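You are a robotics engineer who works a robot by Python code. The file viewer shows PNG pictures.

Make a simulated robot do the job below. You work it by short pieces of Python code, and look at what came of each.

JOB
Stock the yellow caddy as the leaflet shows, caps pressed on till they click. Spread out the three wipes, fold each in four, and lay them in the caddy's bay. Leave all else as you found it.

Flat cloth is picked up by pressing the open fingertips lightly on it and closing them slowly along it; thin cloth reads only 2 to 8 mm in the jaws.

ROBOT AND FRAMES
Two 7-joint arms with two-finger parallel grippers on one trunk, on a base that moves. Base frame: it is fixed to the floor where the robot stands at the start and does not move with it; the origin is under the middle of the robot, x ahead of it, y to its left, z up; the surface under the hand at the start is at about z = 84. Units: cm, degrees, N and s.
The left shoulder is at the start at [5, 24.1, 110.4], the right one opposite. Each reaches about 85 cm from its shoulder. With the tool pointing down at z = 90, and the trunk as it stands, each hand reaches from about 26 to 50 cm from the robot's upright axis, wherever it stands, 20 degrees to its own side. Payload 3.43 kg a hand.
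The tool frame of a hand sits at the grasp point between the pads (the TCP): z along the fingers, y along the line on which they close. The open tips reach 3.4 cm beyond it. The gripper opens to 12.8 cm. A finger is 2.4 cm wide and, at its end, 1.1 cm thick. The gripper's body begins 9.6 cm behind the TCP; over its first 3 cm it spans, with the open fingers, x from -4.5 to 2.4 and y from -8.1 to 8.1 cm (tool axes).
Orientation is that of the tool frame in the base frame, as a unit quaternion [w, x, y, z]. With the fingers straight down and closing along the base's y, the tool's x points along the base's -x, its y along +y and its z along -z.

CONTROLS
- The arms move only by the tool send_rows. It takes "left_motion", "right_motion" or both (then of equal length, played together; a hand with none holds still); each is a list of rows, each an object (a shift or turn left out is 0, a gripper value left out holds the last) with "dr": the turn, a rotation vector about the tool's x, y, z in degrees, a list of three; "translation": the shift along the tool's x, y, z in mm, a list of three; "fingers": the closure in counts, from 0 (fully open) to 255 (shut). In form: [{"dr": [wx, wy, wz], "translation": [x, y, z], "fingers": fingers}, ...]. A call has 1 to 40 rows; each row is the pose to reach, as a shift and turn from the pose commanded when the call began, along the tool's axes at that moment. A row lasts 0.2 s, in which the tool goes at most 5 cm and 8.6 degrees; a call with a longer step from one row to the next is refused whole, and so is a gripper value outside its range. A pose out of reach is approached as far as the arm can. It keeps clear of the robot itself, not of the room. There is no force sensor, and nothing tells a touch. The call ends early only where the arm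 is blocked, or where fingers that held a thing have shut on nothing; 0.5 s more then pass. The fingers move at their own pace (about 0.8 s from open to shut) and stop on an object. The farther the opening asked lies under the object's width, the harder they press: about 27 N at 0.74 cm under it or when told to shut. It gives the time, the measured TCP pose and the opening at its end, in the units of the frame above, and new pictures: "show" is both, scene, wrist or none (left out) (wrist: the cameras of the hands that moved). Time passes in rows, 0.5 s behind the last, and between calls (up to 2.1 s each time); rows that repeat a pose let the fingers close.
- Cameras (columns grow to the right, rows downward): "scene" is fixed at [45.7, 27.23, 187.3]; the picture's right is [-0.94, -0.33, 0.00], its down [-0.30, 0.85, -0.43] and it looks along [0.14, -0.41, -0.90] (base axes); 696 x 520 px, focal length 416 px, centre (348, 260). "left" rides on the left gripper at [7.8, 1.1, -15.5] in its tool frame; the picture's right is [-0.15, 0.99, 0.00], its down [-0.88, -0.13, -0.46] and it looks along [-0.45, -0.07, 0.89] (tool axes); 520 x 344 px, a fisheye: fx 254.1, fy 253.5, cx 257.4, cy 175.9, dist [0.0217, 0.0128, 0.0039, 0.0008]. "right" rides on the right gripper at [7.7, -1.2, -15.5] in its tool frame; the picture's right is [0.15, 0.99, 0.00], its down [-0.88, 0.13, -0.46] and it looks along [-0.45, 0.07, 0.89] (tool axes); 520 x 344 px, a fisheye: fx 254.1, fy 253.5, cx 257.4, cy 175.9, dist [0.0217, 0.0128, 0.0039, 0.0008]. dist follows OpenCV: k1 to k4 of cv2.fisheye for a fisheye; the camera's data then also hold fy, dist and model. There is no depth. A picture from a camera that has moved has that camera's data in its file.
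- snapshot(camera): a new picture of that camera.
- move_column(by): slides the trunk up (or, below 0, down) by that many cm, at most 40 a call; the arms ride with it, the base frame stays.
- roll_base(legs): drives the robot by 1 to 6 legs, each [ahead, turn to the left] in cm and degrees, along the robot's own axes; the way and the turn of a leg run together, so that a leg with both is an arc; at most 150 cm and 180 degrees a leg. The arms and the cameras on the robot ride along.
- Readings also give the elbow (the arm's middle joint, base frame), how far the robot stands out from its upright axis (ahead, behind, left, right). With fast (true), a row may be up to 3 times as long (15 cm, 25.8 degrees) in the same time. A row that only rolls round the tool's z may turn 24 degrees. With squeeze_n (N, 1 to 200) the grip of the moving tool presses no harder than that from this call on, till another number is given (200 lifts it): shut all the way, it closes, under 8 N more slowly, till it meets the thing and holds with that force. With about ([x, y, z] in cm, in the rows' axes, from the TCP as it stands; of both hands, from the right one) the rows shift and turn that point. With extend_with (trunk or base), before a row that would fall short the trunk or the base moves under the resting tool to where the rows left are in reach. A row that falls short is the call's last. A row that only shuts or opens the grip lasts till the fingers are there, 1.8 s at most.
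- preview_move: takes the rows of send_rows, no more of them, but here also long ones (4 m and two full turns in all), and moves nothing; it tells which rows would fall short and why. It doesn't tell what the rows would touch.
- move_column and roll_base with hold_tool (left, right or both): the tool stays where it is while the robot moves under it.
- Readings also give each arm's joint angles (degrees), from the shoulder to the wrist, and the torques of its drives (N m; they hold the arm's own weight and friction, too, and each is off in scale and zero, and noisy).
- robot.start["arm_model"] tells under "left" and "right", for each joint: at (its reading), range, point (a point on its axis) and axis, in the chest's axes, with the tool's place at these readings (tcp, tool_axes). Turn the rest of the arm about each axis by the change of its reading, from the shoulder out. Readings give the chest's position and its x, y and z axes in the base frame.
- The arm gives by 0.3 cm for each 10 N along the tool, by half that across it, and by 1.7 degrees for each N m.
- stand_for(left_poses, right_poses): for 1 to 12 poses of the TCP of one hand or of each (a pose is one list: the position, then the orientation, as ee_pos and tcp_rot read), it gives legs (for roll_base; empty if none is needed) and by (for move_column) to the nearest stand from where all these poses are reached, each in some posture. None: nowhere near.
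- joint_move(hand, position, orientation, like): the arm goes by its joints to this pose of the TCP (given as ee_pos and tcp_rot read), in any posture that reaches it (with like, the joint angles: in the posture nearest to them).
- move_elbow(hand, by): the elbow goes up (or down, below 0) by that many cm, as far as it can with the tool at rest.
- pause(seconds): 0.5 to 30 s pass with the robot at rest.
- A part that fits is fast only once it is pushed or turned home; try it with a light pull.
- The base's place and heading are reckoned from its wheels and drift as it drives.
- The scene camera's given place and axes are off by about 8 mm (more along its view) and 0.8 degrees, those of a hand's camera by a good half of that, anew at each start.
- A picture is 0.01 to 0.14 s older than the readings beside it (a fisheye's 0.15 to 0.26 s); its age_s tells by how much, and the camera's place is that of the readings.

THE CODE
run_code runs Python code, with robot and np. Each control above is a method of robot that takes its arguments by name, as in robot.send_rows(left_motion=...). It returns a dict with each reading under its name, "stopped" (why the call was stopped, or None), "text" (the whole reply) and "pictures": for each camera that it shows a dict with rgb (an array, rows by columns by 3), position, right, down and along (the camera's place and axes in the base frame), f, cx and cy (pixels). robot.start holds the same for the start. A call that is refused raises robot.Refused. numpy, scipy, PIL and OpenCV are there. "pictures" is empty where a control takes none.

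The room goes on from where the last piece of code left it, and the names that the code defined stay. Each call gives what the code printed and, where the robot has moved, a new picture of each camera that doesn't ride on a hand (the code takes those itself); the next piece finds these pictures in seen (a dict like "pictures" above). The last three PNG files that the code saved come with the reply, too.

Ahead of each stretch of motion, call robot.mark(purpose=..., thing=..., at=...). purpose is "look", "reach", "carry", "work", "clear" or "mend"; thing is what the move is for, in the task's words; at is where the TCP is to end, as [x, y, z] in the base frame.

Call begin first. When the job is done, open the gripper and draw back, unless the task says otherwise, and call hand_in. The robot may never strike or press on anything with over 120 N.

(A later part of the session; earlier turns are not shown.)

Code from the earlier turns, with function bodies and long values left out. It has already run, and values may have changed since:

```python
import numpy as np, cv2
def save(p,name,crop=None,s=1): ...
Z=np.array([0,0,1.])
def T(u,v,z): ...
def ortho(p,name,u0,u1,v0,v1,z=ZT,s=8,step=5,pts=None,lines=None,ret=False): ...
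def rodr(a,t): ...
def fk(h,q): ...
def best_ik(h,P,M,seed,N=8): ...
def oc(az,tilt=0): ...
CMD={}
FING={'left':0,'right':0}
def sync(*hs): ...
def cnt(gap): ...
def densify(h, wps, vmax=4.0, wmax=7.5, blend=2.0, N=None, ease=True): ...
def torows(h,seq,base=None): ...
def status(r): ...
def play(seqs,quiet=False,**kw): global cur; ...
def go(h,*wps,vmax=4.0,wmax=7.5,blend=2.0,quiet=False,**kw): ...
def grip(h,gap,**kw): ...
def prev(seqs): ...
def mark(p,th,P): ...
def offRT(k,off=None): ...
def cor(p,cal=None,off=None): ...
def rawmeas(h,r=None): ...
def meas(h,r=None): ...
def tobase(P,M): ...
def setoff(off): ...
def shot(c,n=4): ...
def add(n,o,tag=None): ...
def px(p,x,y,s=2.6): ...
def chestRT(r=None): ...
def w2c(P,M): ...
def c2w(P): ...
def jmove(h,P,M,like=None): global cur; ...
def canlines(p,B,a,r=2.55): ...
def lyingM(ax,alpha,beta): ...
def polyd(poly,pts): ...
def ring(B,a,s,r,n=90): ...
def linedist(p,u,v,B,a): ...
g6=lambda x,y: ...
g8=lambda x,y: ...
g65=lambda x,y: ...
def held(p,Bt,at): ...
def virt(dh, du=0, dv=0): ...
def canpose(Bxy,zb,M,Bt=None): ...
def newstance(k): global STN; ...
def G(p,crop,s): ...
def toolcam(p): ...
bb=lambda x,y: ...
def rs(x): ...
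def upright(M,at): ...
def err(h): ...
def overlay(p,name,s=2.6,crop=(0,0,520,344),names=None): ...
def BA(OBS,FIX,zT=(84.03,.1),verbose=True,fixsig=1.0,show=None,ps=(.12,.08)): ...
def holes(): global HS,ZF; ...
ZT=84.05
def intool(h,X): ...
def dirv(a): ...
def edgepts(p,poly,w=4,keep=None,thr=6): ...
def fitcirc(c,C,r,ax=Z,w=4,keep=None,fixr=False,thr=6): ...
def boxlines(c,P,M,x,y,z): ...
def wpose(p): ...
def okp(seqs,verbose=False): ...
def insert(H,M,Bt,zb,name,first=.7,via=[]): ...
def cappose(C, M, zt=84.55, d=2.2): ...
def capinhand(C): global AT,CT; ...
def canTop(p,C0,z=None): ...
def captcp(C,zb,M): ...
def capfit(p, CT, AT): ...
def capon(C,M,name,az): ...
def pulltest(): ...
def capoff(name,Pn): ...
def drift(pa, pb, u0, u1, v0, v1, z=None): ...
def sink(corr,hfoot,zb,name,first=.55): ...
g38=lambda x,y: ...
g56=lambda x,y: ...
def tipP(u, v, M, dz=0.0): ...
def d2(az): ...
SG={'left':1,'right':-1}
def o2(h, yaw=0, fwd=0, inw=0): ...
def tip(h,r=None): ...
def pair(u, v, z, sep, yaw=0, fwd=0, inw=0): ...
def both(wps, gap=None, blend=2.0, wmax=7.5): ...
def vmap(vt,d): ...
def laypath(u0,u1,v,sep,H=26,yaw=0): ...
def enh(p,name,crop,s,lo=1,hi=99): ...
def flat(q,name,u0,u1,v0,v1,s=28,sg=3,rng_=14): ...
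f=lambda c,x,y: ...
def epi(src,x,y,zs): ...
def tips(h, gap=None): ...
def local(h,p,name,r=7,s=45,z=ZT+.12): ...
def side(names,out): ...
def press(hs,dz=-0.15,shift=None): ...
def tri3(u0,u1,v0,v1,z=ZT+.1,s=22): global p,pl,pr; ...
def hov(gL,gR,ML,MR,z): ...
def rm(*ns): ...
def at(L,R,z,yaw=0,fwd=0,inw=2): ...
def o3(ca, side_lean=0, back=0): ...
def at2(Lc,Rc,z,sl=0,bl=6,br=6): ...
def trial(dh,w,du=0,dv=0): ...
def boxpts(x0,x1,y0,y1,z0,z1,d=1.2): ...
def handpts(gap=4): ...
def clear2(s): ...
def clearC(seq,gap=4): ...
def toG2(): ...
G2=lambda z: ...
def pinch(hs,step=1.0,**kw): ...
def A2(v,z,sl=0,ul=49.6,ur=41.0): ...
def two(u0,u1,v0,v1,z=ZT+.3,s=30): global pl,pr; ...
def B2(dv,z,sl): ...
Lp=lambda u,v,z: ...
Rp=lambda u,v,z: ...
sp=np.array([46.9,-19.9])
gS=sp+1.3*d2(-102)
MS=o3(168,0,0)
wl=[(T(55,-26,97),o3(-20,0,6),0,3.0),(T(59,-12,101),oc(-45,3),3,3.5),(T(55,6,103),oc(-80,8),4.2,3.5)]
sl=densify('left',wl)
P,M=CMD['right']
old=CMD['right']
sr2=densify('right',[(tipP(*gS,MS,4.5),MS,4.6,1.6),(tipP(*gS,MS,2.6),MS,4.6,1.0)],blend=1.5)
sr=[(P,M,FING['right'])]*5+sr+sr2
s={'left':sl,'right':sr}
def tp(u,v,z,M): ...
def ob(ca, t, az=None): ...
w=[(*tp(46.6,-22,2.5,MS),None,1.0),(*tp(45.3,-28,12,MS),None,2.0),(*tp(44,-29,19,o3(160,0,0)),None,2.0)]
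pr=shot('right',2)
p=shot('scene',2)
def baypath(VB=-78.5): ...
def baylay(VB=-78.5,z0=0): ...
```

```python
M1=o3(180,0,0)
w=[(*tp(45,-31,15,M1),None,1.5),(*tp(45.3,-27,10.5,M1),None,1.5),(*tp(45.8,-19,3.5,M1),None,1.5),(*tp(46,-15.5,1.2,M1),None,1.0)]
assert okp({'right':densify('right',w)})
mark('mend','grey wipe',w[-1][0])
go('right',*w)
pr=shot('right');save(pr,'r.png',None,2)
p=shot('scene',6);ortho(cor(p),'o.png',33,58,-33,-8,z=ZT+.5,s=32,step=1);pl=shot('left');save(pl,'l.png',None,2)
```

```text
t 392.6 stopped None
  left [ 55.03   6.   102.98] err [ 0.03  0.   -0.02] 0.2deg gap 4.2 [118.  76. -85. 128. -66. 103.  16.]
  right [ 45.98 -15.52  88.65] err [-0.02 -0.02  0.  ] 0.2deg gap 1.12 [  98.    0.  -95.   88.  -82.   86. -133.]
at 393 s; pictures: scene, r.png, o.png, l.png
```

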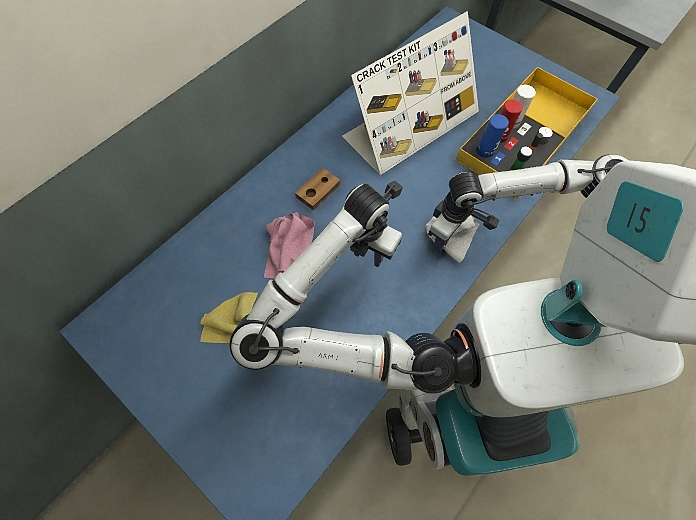

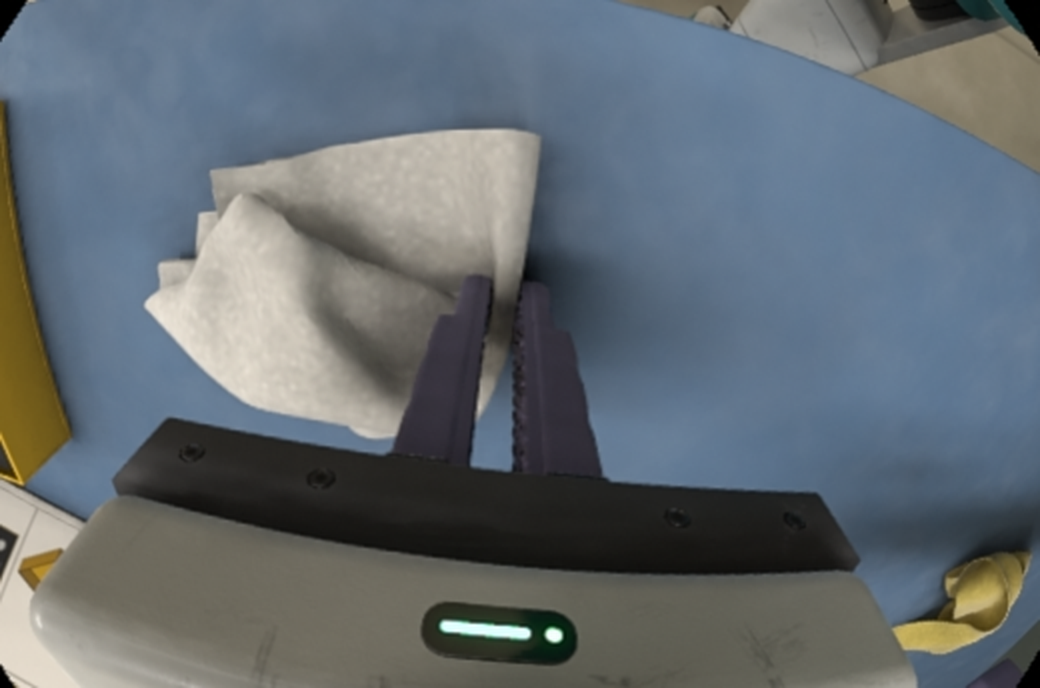

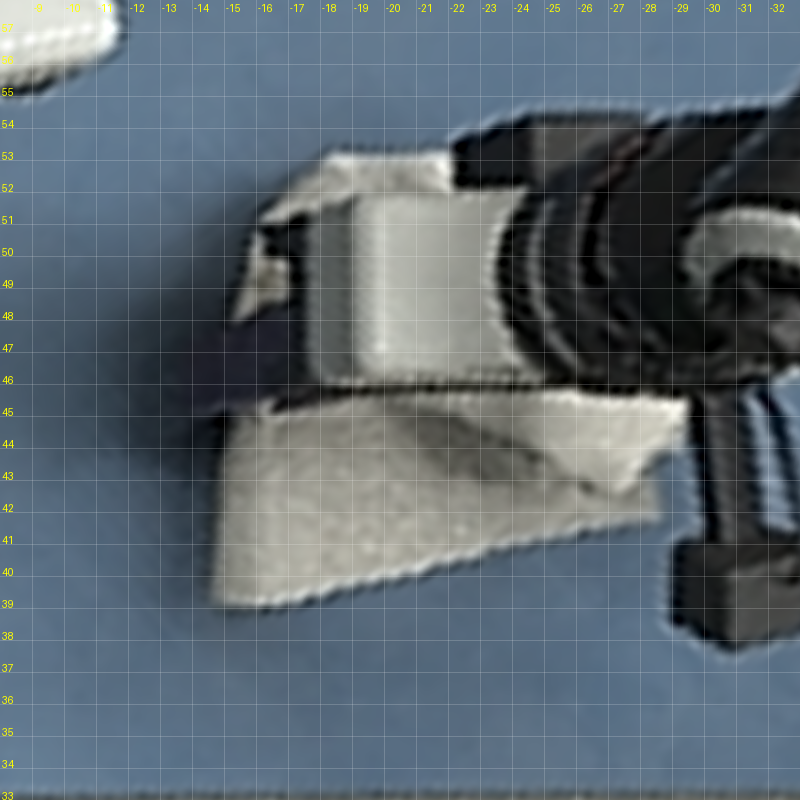

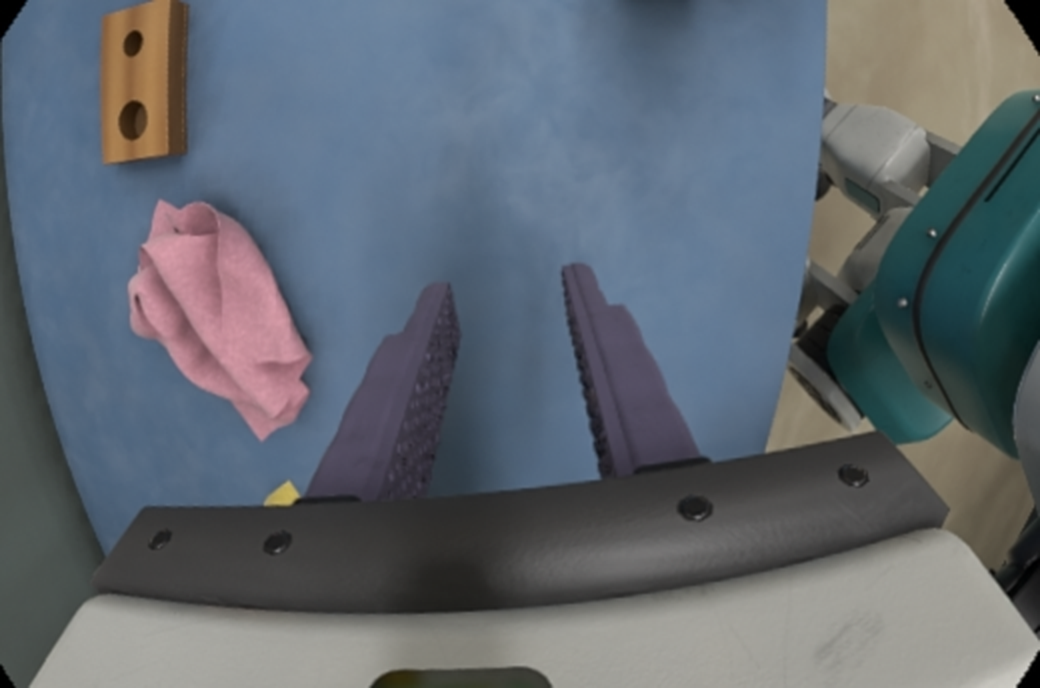

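```python
P,M=CMD['right']
mark('mend','grey wipe',T(41,-16,90))
go('right',(P-Z*0.7,M,None,0.6),blend=1,quiet=True)
grip('right',4.6,quiet=True)
H=at2((51,-17.5),(40.8,-16.3),4.5,0,8,8)
sr=densify('right',[(P+Z*3.5,M,4.6,1.5),(*H['right'],4.6,2)])
sl=densify('left',[(T(56,-8,97),o3(-15,0,6),4.6,3),(*H['left'],4.6,2.5)])
s={'left':sl,'right':sr};print(len(sl),len(sr),clear2(s));assert okp(s) and clear2(s).min()>2.5
play(s)
two(34,58,-34,-9,z=ZT+.6)
```

```text
16 8 [8.8 7.6 6.4 3.4 3.1 3.9 4.5 5.7 6.5 6.9 7.  6.4 5.8 4.9 4.4 4.3]
t 398.0 stopped None
  left [ 51.49 -17.57  91.92] err [ 0.02 -0.07  0.  ] 0.3deg gap 4.48 [ 106.   29. -102.   94.  -69.   83.  103.]
  right [ 40.34 -16.34  91.91] err [ 0.02 -0.04 -0.01] 0.2deg gap 4.62 [ 102.   13.  -92.  111.  -86.   83. -122.]
at 398 s; pictures: scene, ab.png, l.png, r.png
```

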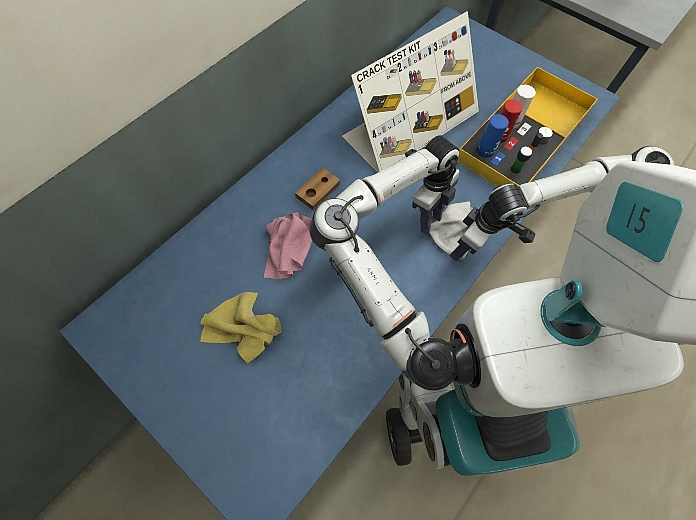

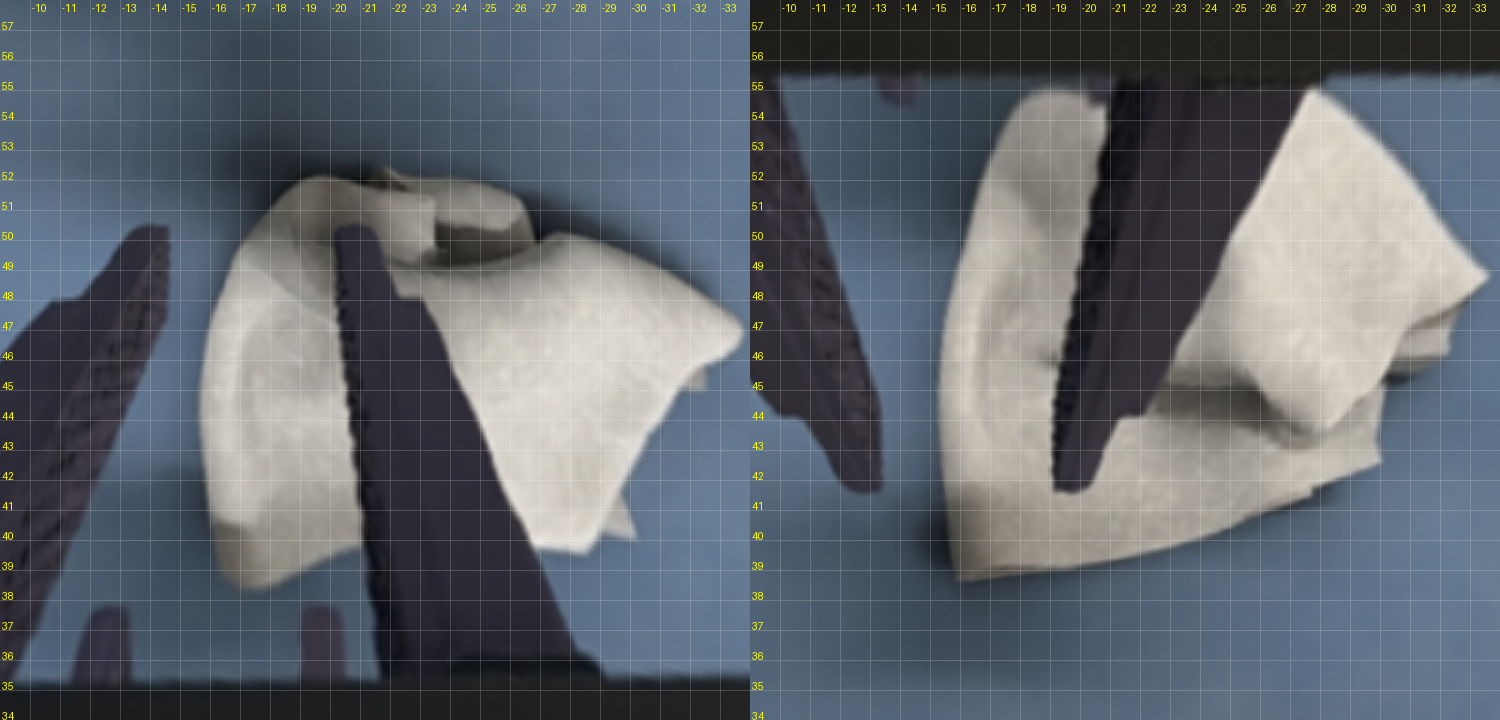

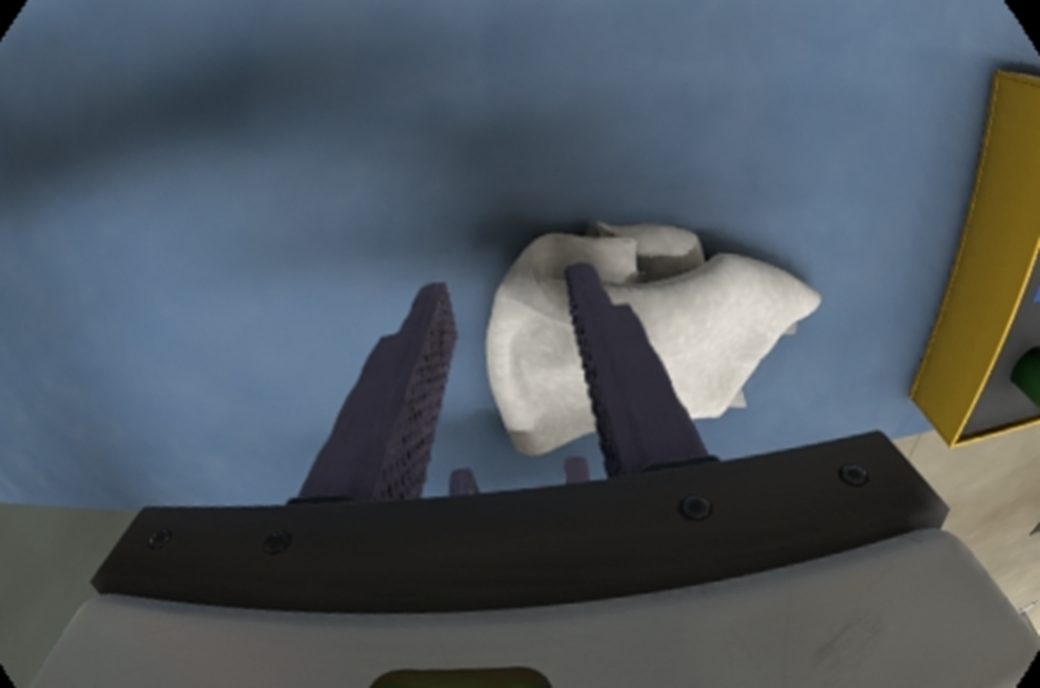

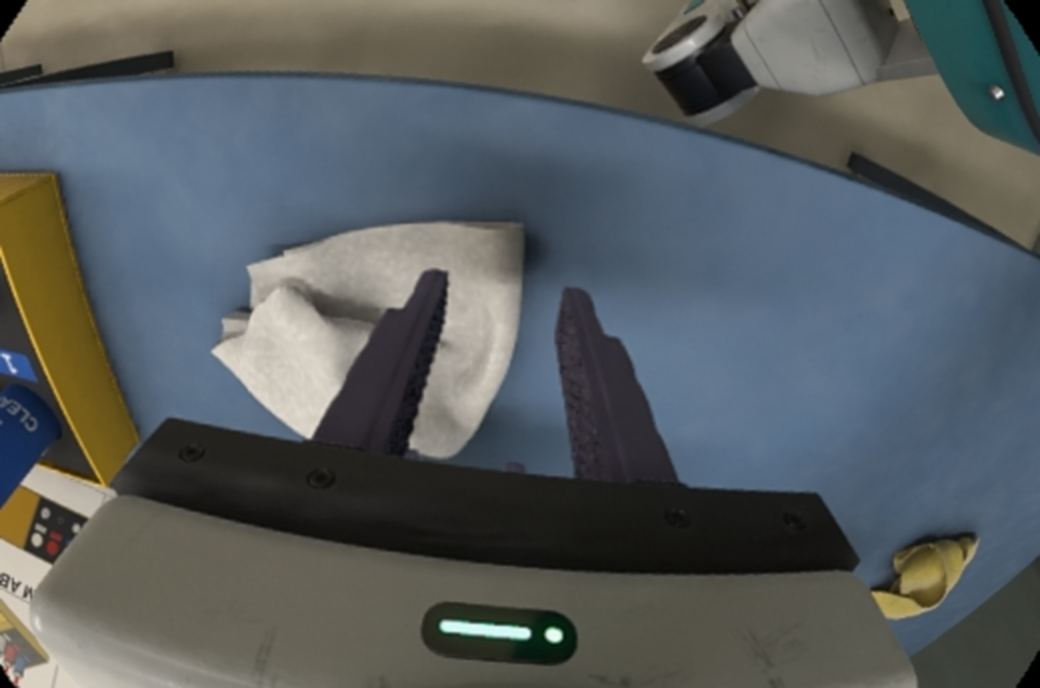

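```python
MLs=o3(-24,0,12);MRs=o3(183,0,12)
gLs=np.array([51.0,-18.0])+0.9*d2(-114);gRs=np.array([40.5,-15.8])+0.9*d2(-87)
def hv(z): return {'left':(tipP(*gLs,MLs,z),MLs),'right':(tipP(*gRs,MRs,z),MRs)}
s=both([(hv(2.8),1.0,3.7)],blend=1.2);print(clear2(s));assert okp(s) and clear2(s).min()>1.5
mark('mend','grey wipe',hv(0)['right'][0])
play(s)
pl=shot('left');pr=shot('right');local('left',pl,'a.png',z=ZT+1);local('right',pr,'b.png',z=ZT+1);side(['a.png','b.png'],'ab.png');rm('a.png','b.png')
p=shot('scene',8);enh(p,'s.png',(410,180,500,270),10)
```

```text
[4.7 4.3 3.8 3.4 3.2]
t 399.6 stopped None
  left [ 51.26 -19.1   90.44] err [-0.02  0.01  0.01] 0.3deg gap 3.7 [ 101.   23. -100.   85.  -68.   88.   76.]
  right [ 39.82 -16.71  90.43] err [-0.03  0.03  0.  ] 0.3deg gap 3.78 [ 100.   16.  -93.  116.  -91.   79. -122.]
at 400 s; pictures: scene, ab.png, s.png
```

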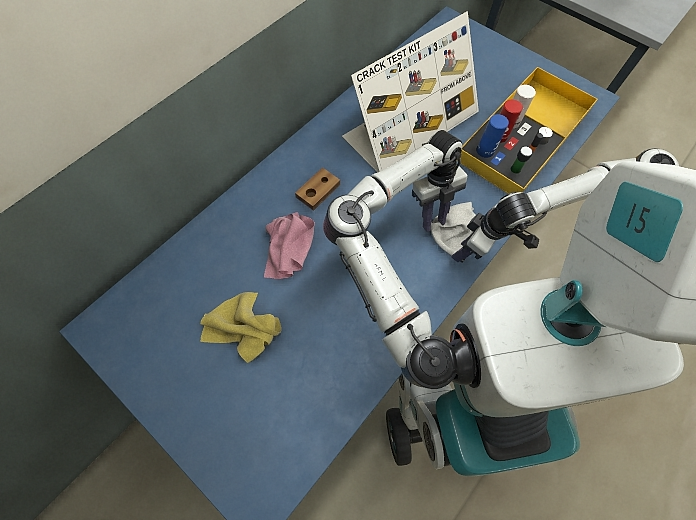

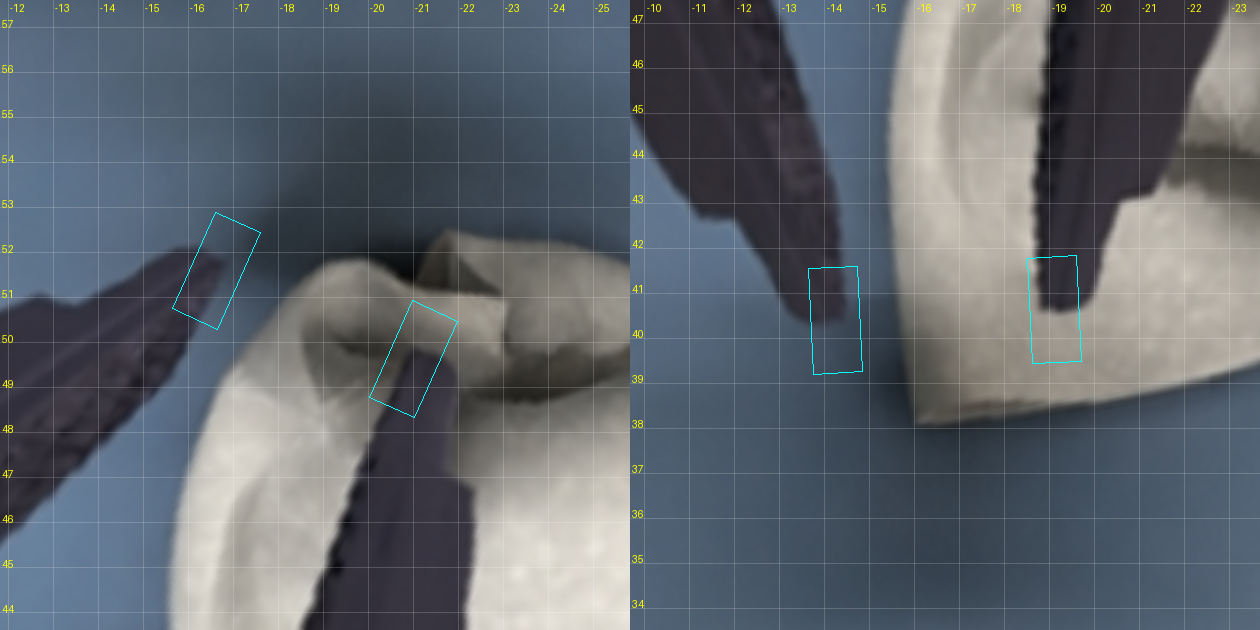

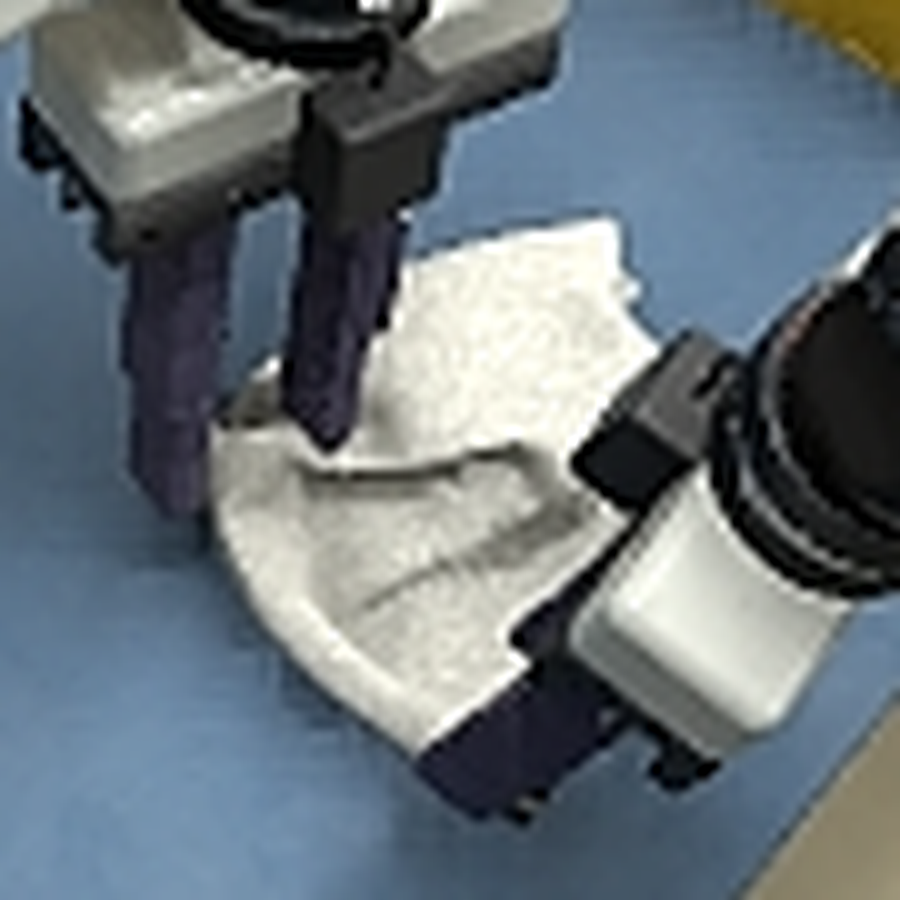

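```python
gLs=np.array([50.5,-18.2]);gRs=np.array([40.2,-16.5])
sl=densify('left',[(tipP(*gLs,MLs,2.4),MLs,2.9,0.4),(tipP(*gLs,MLs,0.05),MLs,2.9,0.7)],blend=1.2)
sr=densify('right',[(tipP(*gRs,MRs,2.0),MRs,3.7,0.5),(tipP(*gRs,MRs,-0.1),MRs,3.7,0.6)],blend=1.2)
s={'left':sl,'right':sr};print(clear2(s));assert okp(s)
play(s)
pinch(['left','right'],step=1.2)
two(34,58,-34,-9,z=ZT+.6)
```

```text
[3.3 3.3 3.4 3.4 3.4 3.4 3.4]
t 401.3 stopped None
  left [ 51.12 -18.51  87.82] err [-0.03 -0.03  0.14] 0.4deg gap 2.8 [ 100.   24. -102.   87.  -69.   85.   76.]
  right [ 39.52 -16.51  87.75] err [0.02 0.03 0.22] 0.3deg gap 3.78 [  98.   16.  -96.  117.  -96.   77. -120.]
t 412.6 stopped None
  left [ 51.15 -18.46  87.76] err [0.   0.03 0.08] 0.3deg gap 0.25 [  99.   24. -102.   87.  -69.   85.   76.]
  right [ 39.56 -16.55  87.76] err [ 0.07 -0.02  0.23] 0.2deg gap 0.22 [  98.   16.  -96.  117.  -95.   77. -121.]
at 413 s; pictures: scene, ab.png, l.png, r.png
```

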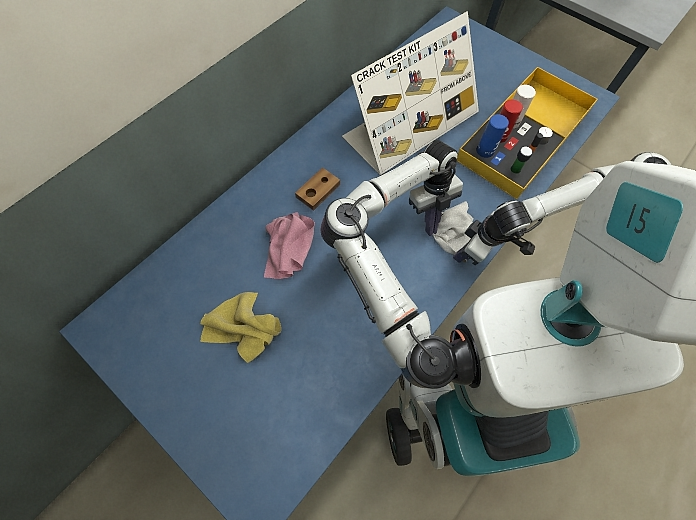

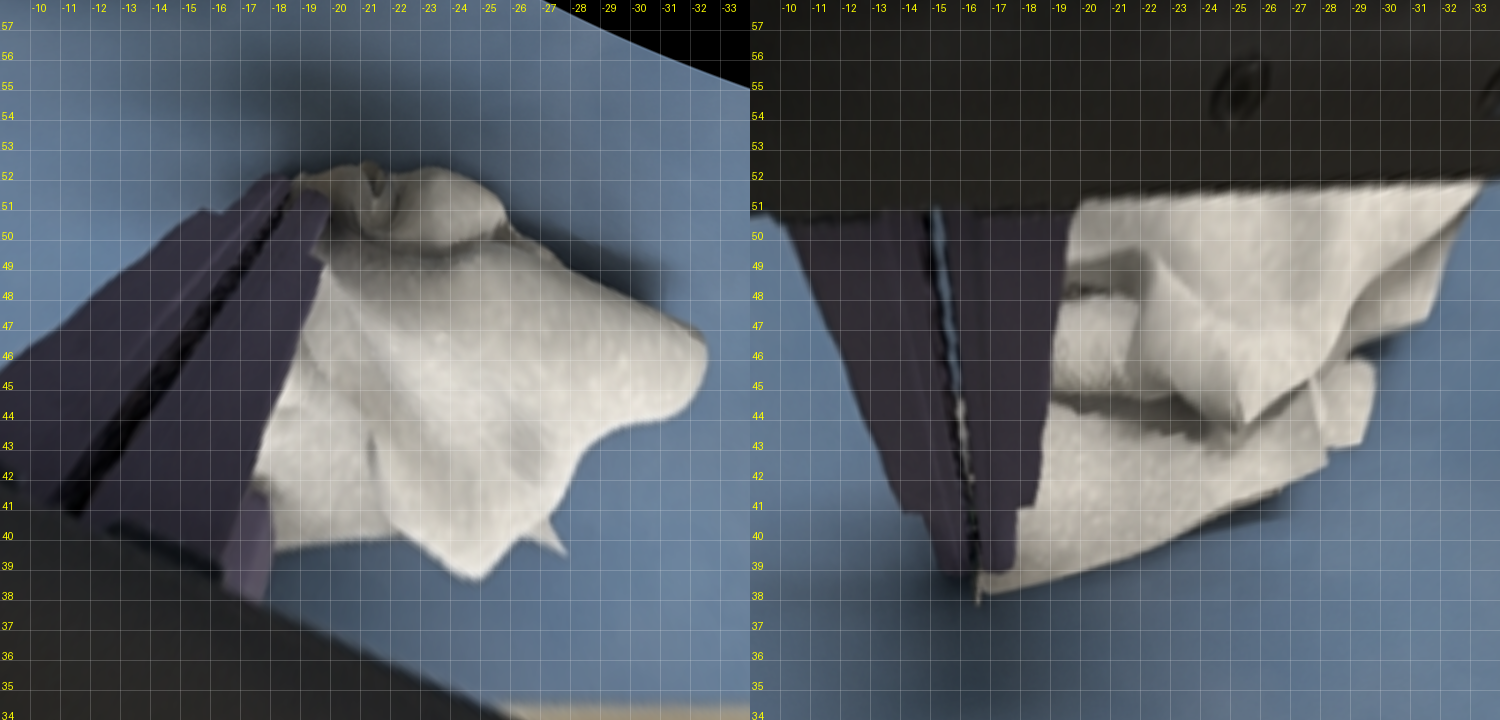

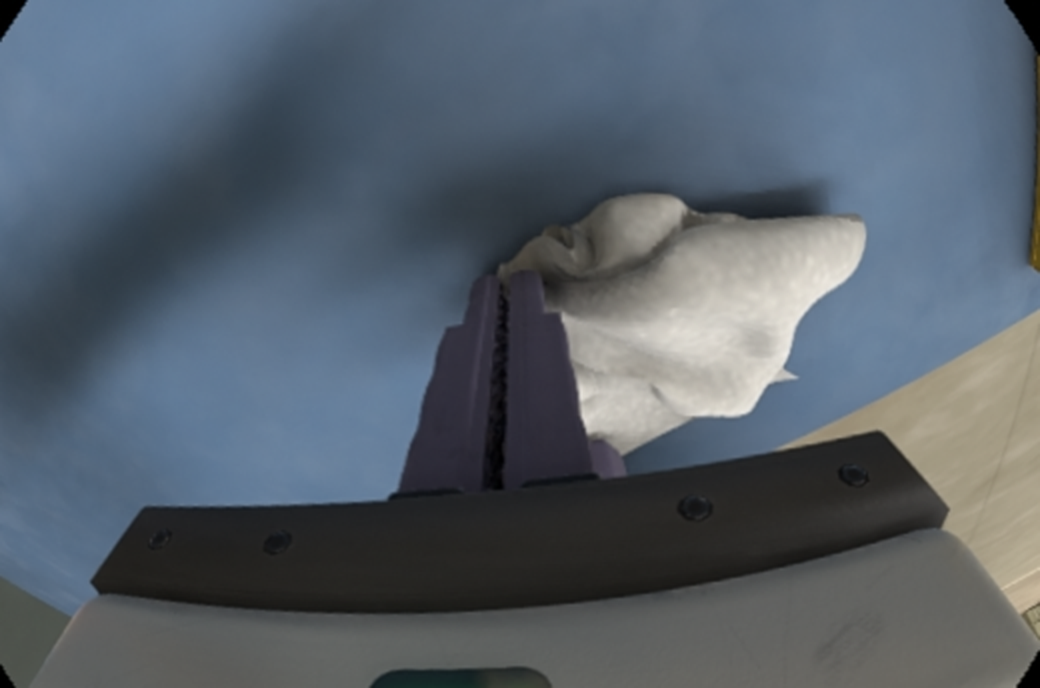

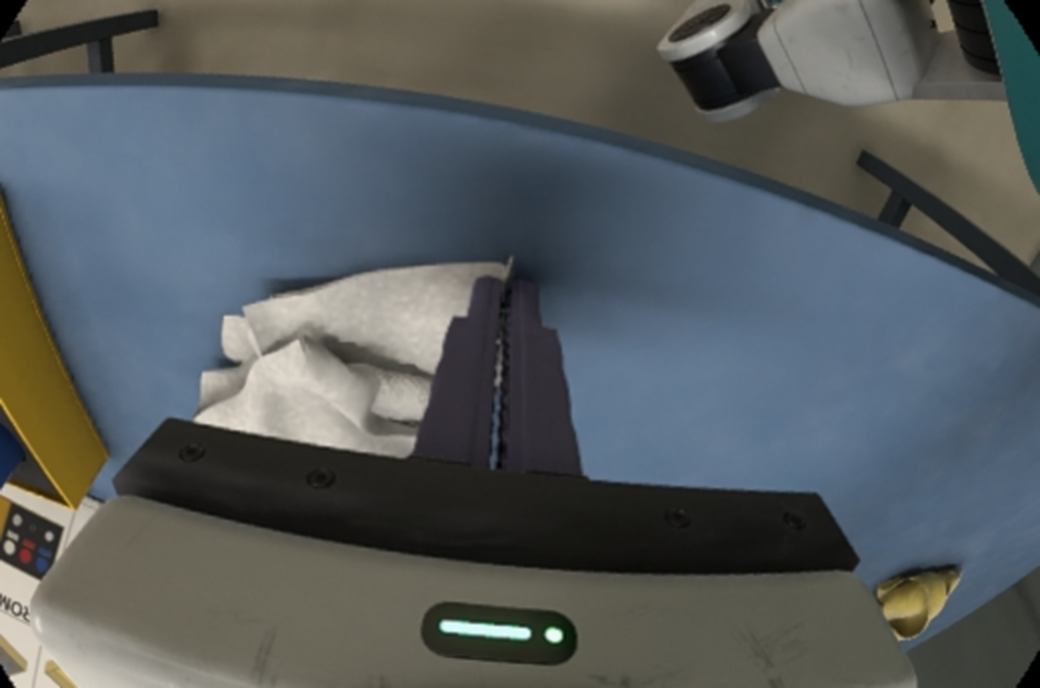

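```python
def C2(u,v,z,sep,sl=0,bl=9,yl=0,yr=0):
    out={}
    for h,c,M in(('left',(u+sep/2,v),o3(yl,sl,bl)),('right',(u-sep/2,v),o3(180+yr,sl,bl))):
        out[h]=(T(c[0],c[1],ZT+z)-3.4*M[:,2],M)
    return out
w=[(C2(45.5,-18,3,11.0,0,11,-12),1.0),(C2(46,-22,17,11.6,0,9,4),2.0)]
s=both(w);print(clear2(s).min());assert okp(s)
mark('mend','grey wipe',w[-1][0]['right'][0])
play(s)
shot('scene',2)
pl=shot('left',2);pr=shot('right',2);p=shot('scene',4)
save(pl,'l.png',None,2);save(pr,'r.png',None,2);enh(p,'s.png',(410,150,520,270),8)
```

```text
3.6
t 415.6 stopped None
  left [ 52.22 -22.02 104.53] err [-0.11 -0.06  0.12] 0.4deg gap 0.25 [114.  18. -96.  72. -59.  98. 100.]
  right [ 39.77 -21.97 104.53] err [0.1  0.03 0.12] 0.6deg gap 0.22 [ 112.   21.  -81.  104.  -72.   94. -134.]
at 416 s; pictures: scene, l.png, r.png, s.png
```

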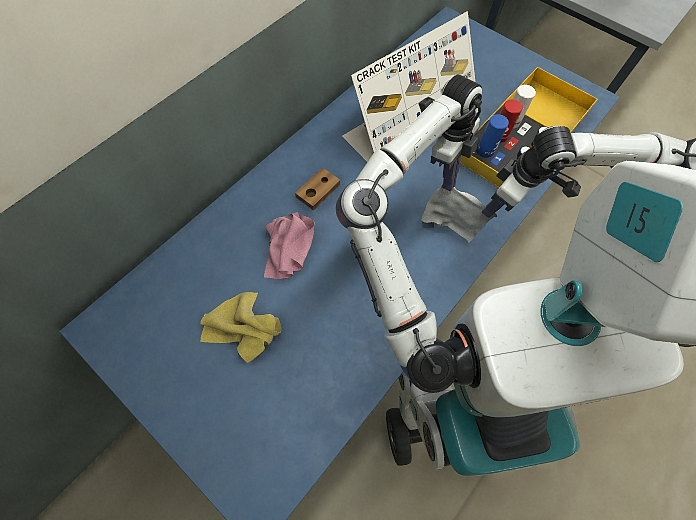

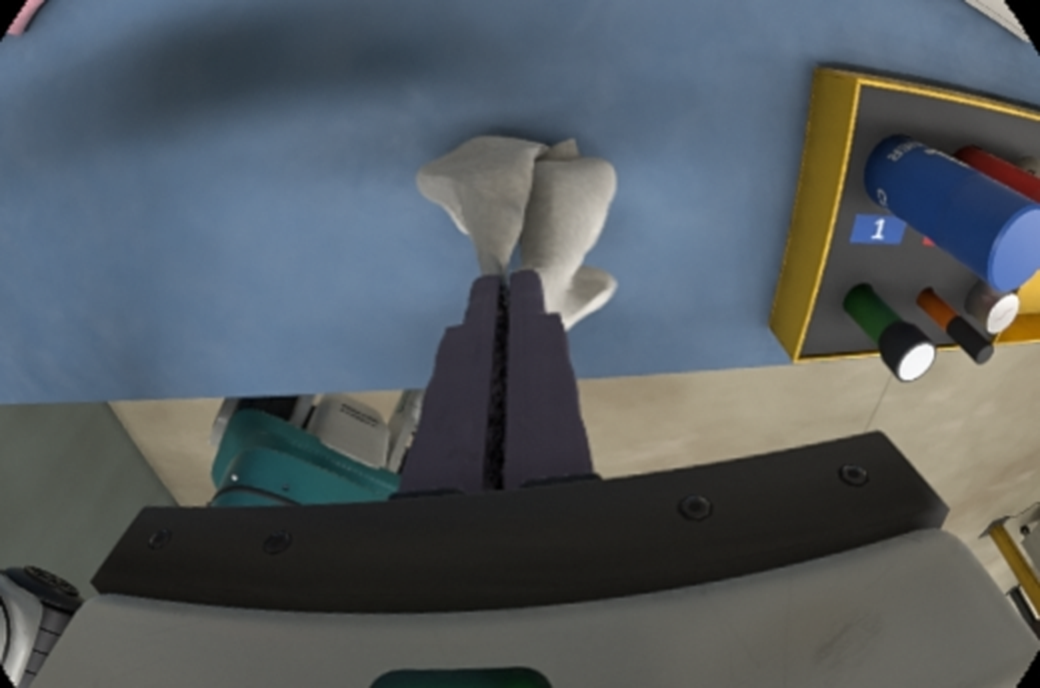

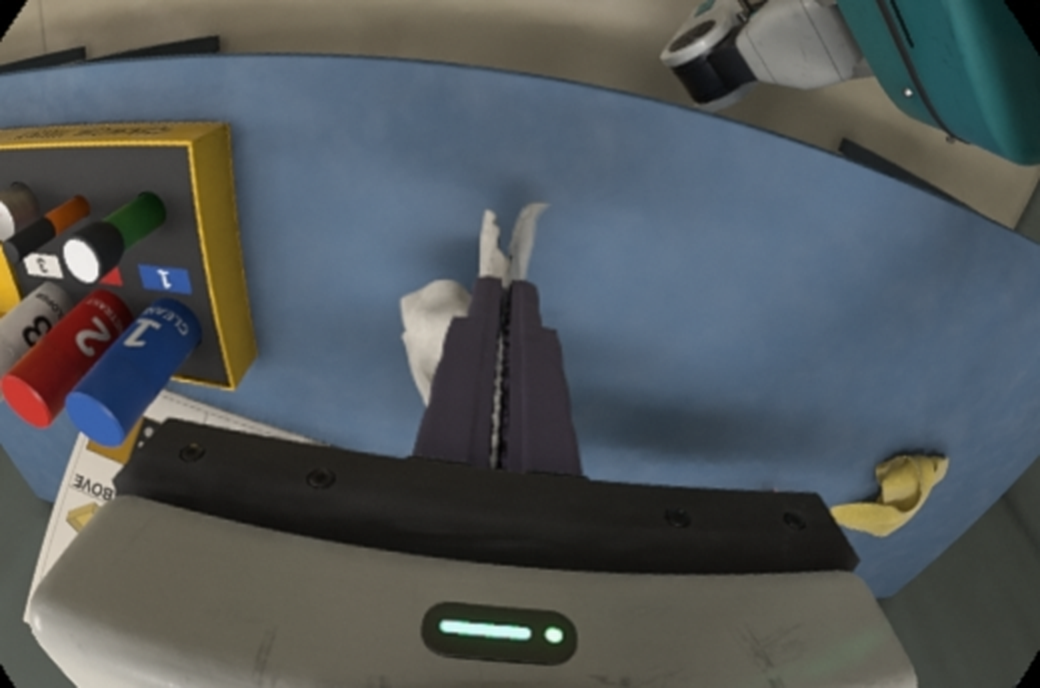

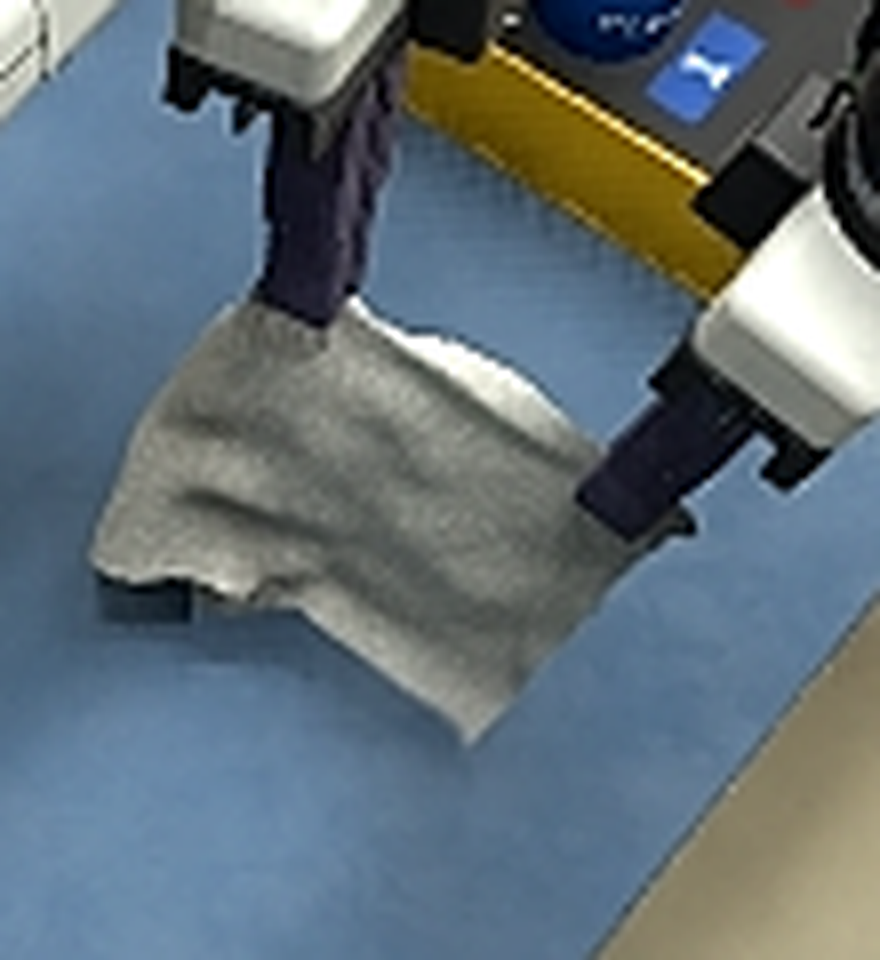

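```python
w=[(C2(46,-27,14,11.5,0,9,2),1.5),(C2(46,-23,9.5,11.5,0,9,2),1.5),(C2(46,-15,2.8,11.5,0,9,2),1.5),(C2(46,-10.5,1.0,11.5,0,9,2),1.2)]
s=both(w);print(clear2(s).min());assert okp(s)
mark('mend','grey wipe',w[-1][0]['right'][0])
play(s)
two(34,58,-29,-4,z=ZT+.6)
```

```text
6.2
t 421.3 stopped None
  left [ 52.22 -10.6   88.66] err [-0.06 -0.11  0.25] 0.4deg gap 0.31 [ 105.   42. -106.  108.  -72.   79.  104.]
  right [ 39.8  -10.55  88.51] err [ 0.09 -0.05  0.1 ] 0.3deg gap 0.22 [ 100.    4.  -95.  112.  -91.   79. -111.]
at 421 s; pictures: scene, ab.png, l.png, r.png
```

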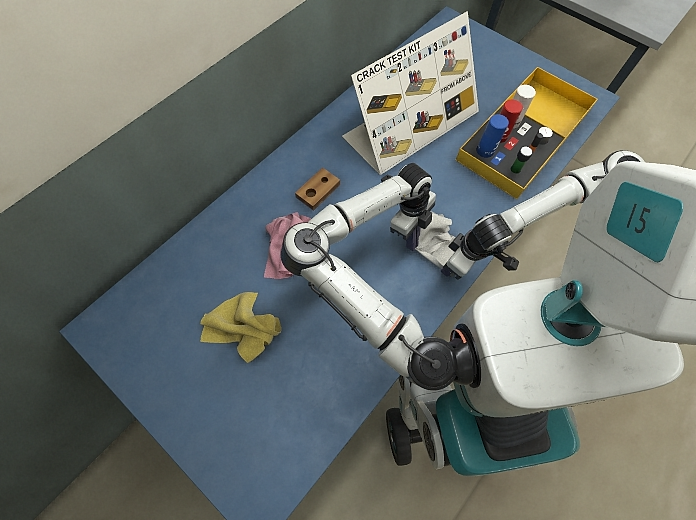

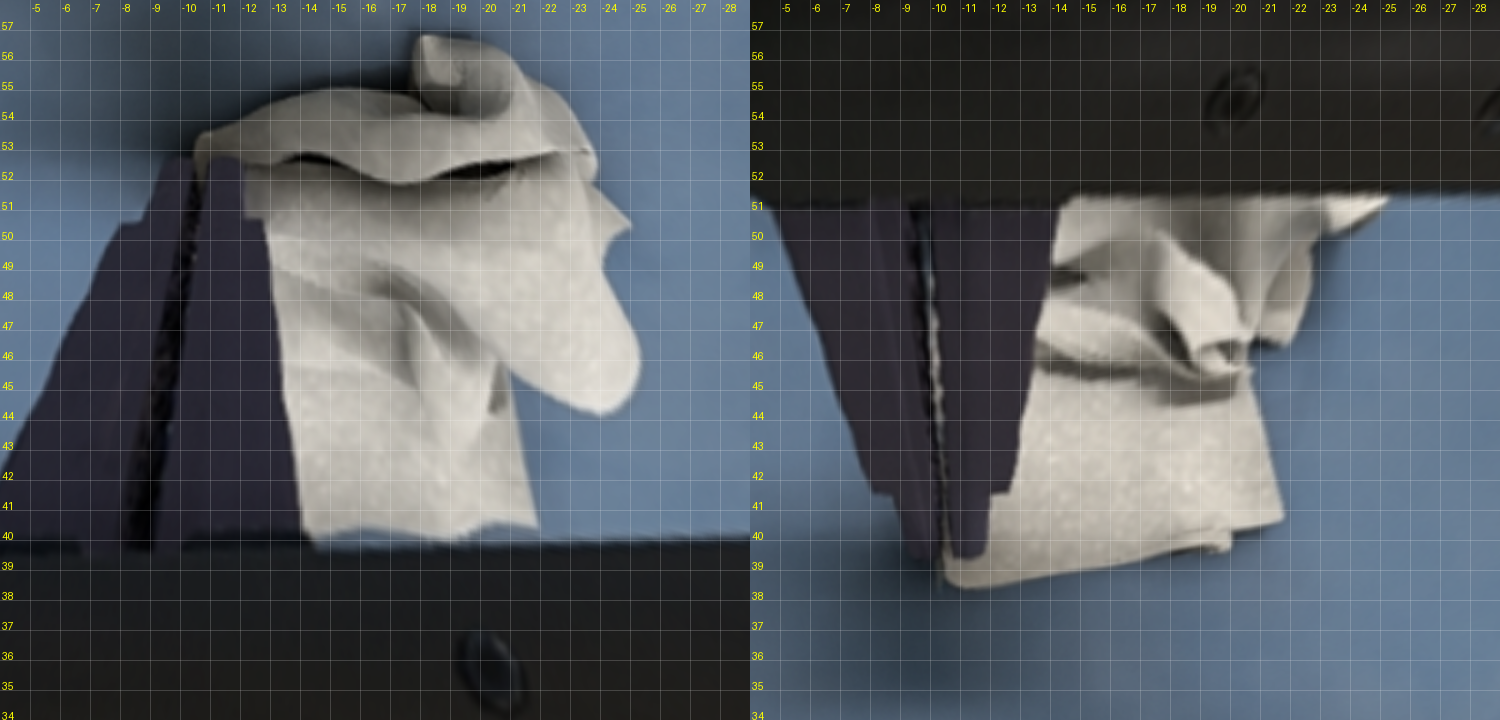

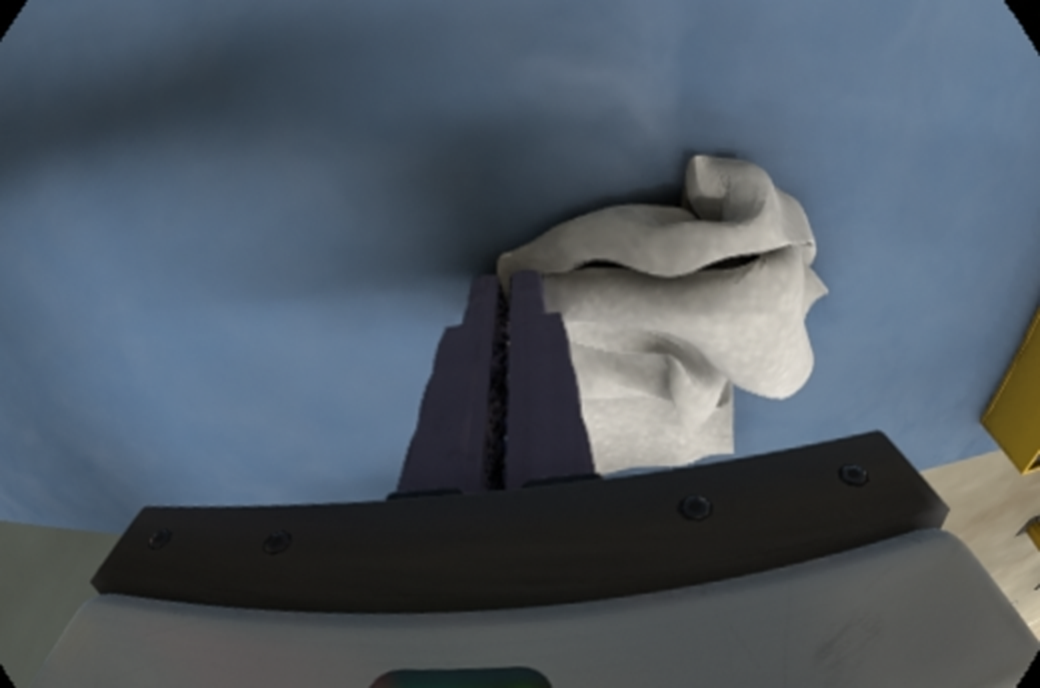

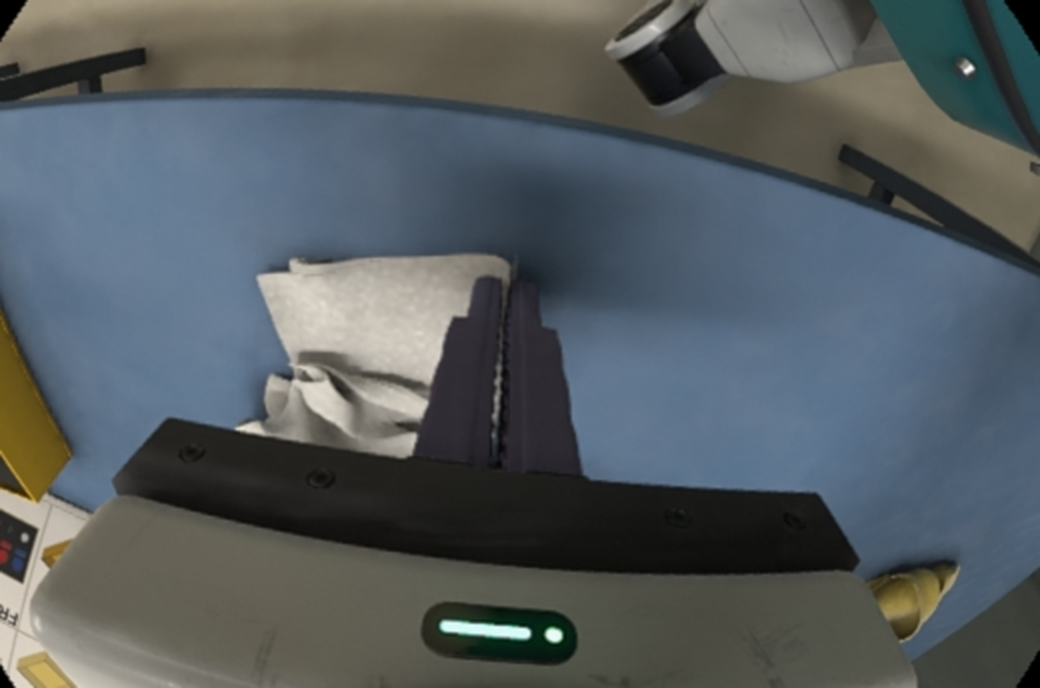

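```python
mark('mend','grey wipe',T(40,-22,93))
grip(['left','right'],3.6,quiet=True)
up={h:(CMD[h][0]+Z*4,CMD[h][1]) for h in SG}
H={'left':tp(55,-14,9,o3(-20,0,12)),'right':tp(38.5,-21,6,o3(180,0,10))}
s=both([(up,1.5,3.6),(H,2.0,5)]);print(clear2(s).min());assert okp(s)
play(s)
pl=shot('left',6);pr=shot('right',6);p=shot('scene',8)
enh(pl,'l.png',(200,40,460,260),4.5);enh(pr,'r.png',(160,70,420,240),4.5);enh(p,'s.png',(390,195,480,285),11)
```

```text
6.4
t 425.0 stopped None
  left [ 55.72 -14.28  96.4 ] err [ 0.06 -0.04  0.02] 0.3deg gap 5.1 [107.  32. -99.  86. -64.  95.  74.]
  right [ 37.88 -20.97  93.42] err [-0.03  0.03  0.02] 0.2deg gap 5.01 [ 102.   24.  -90.  117.  -86.   84. -126.]
at 425 s; pictures: scene, l.png, r.png, s.png
```

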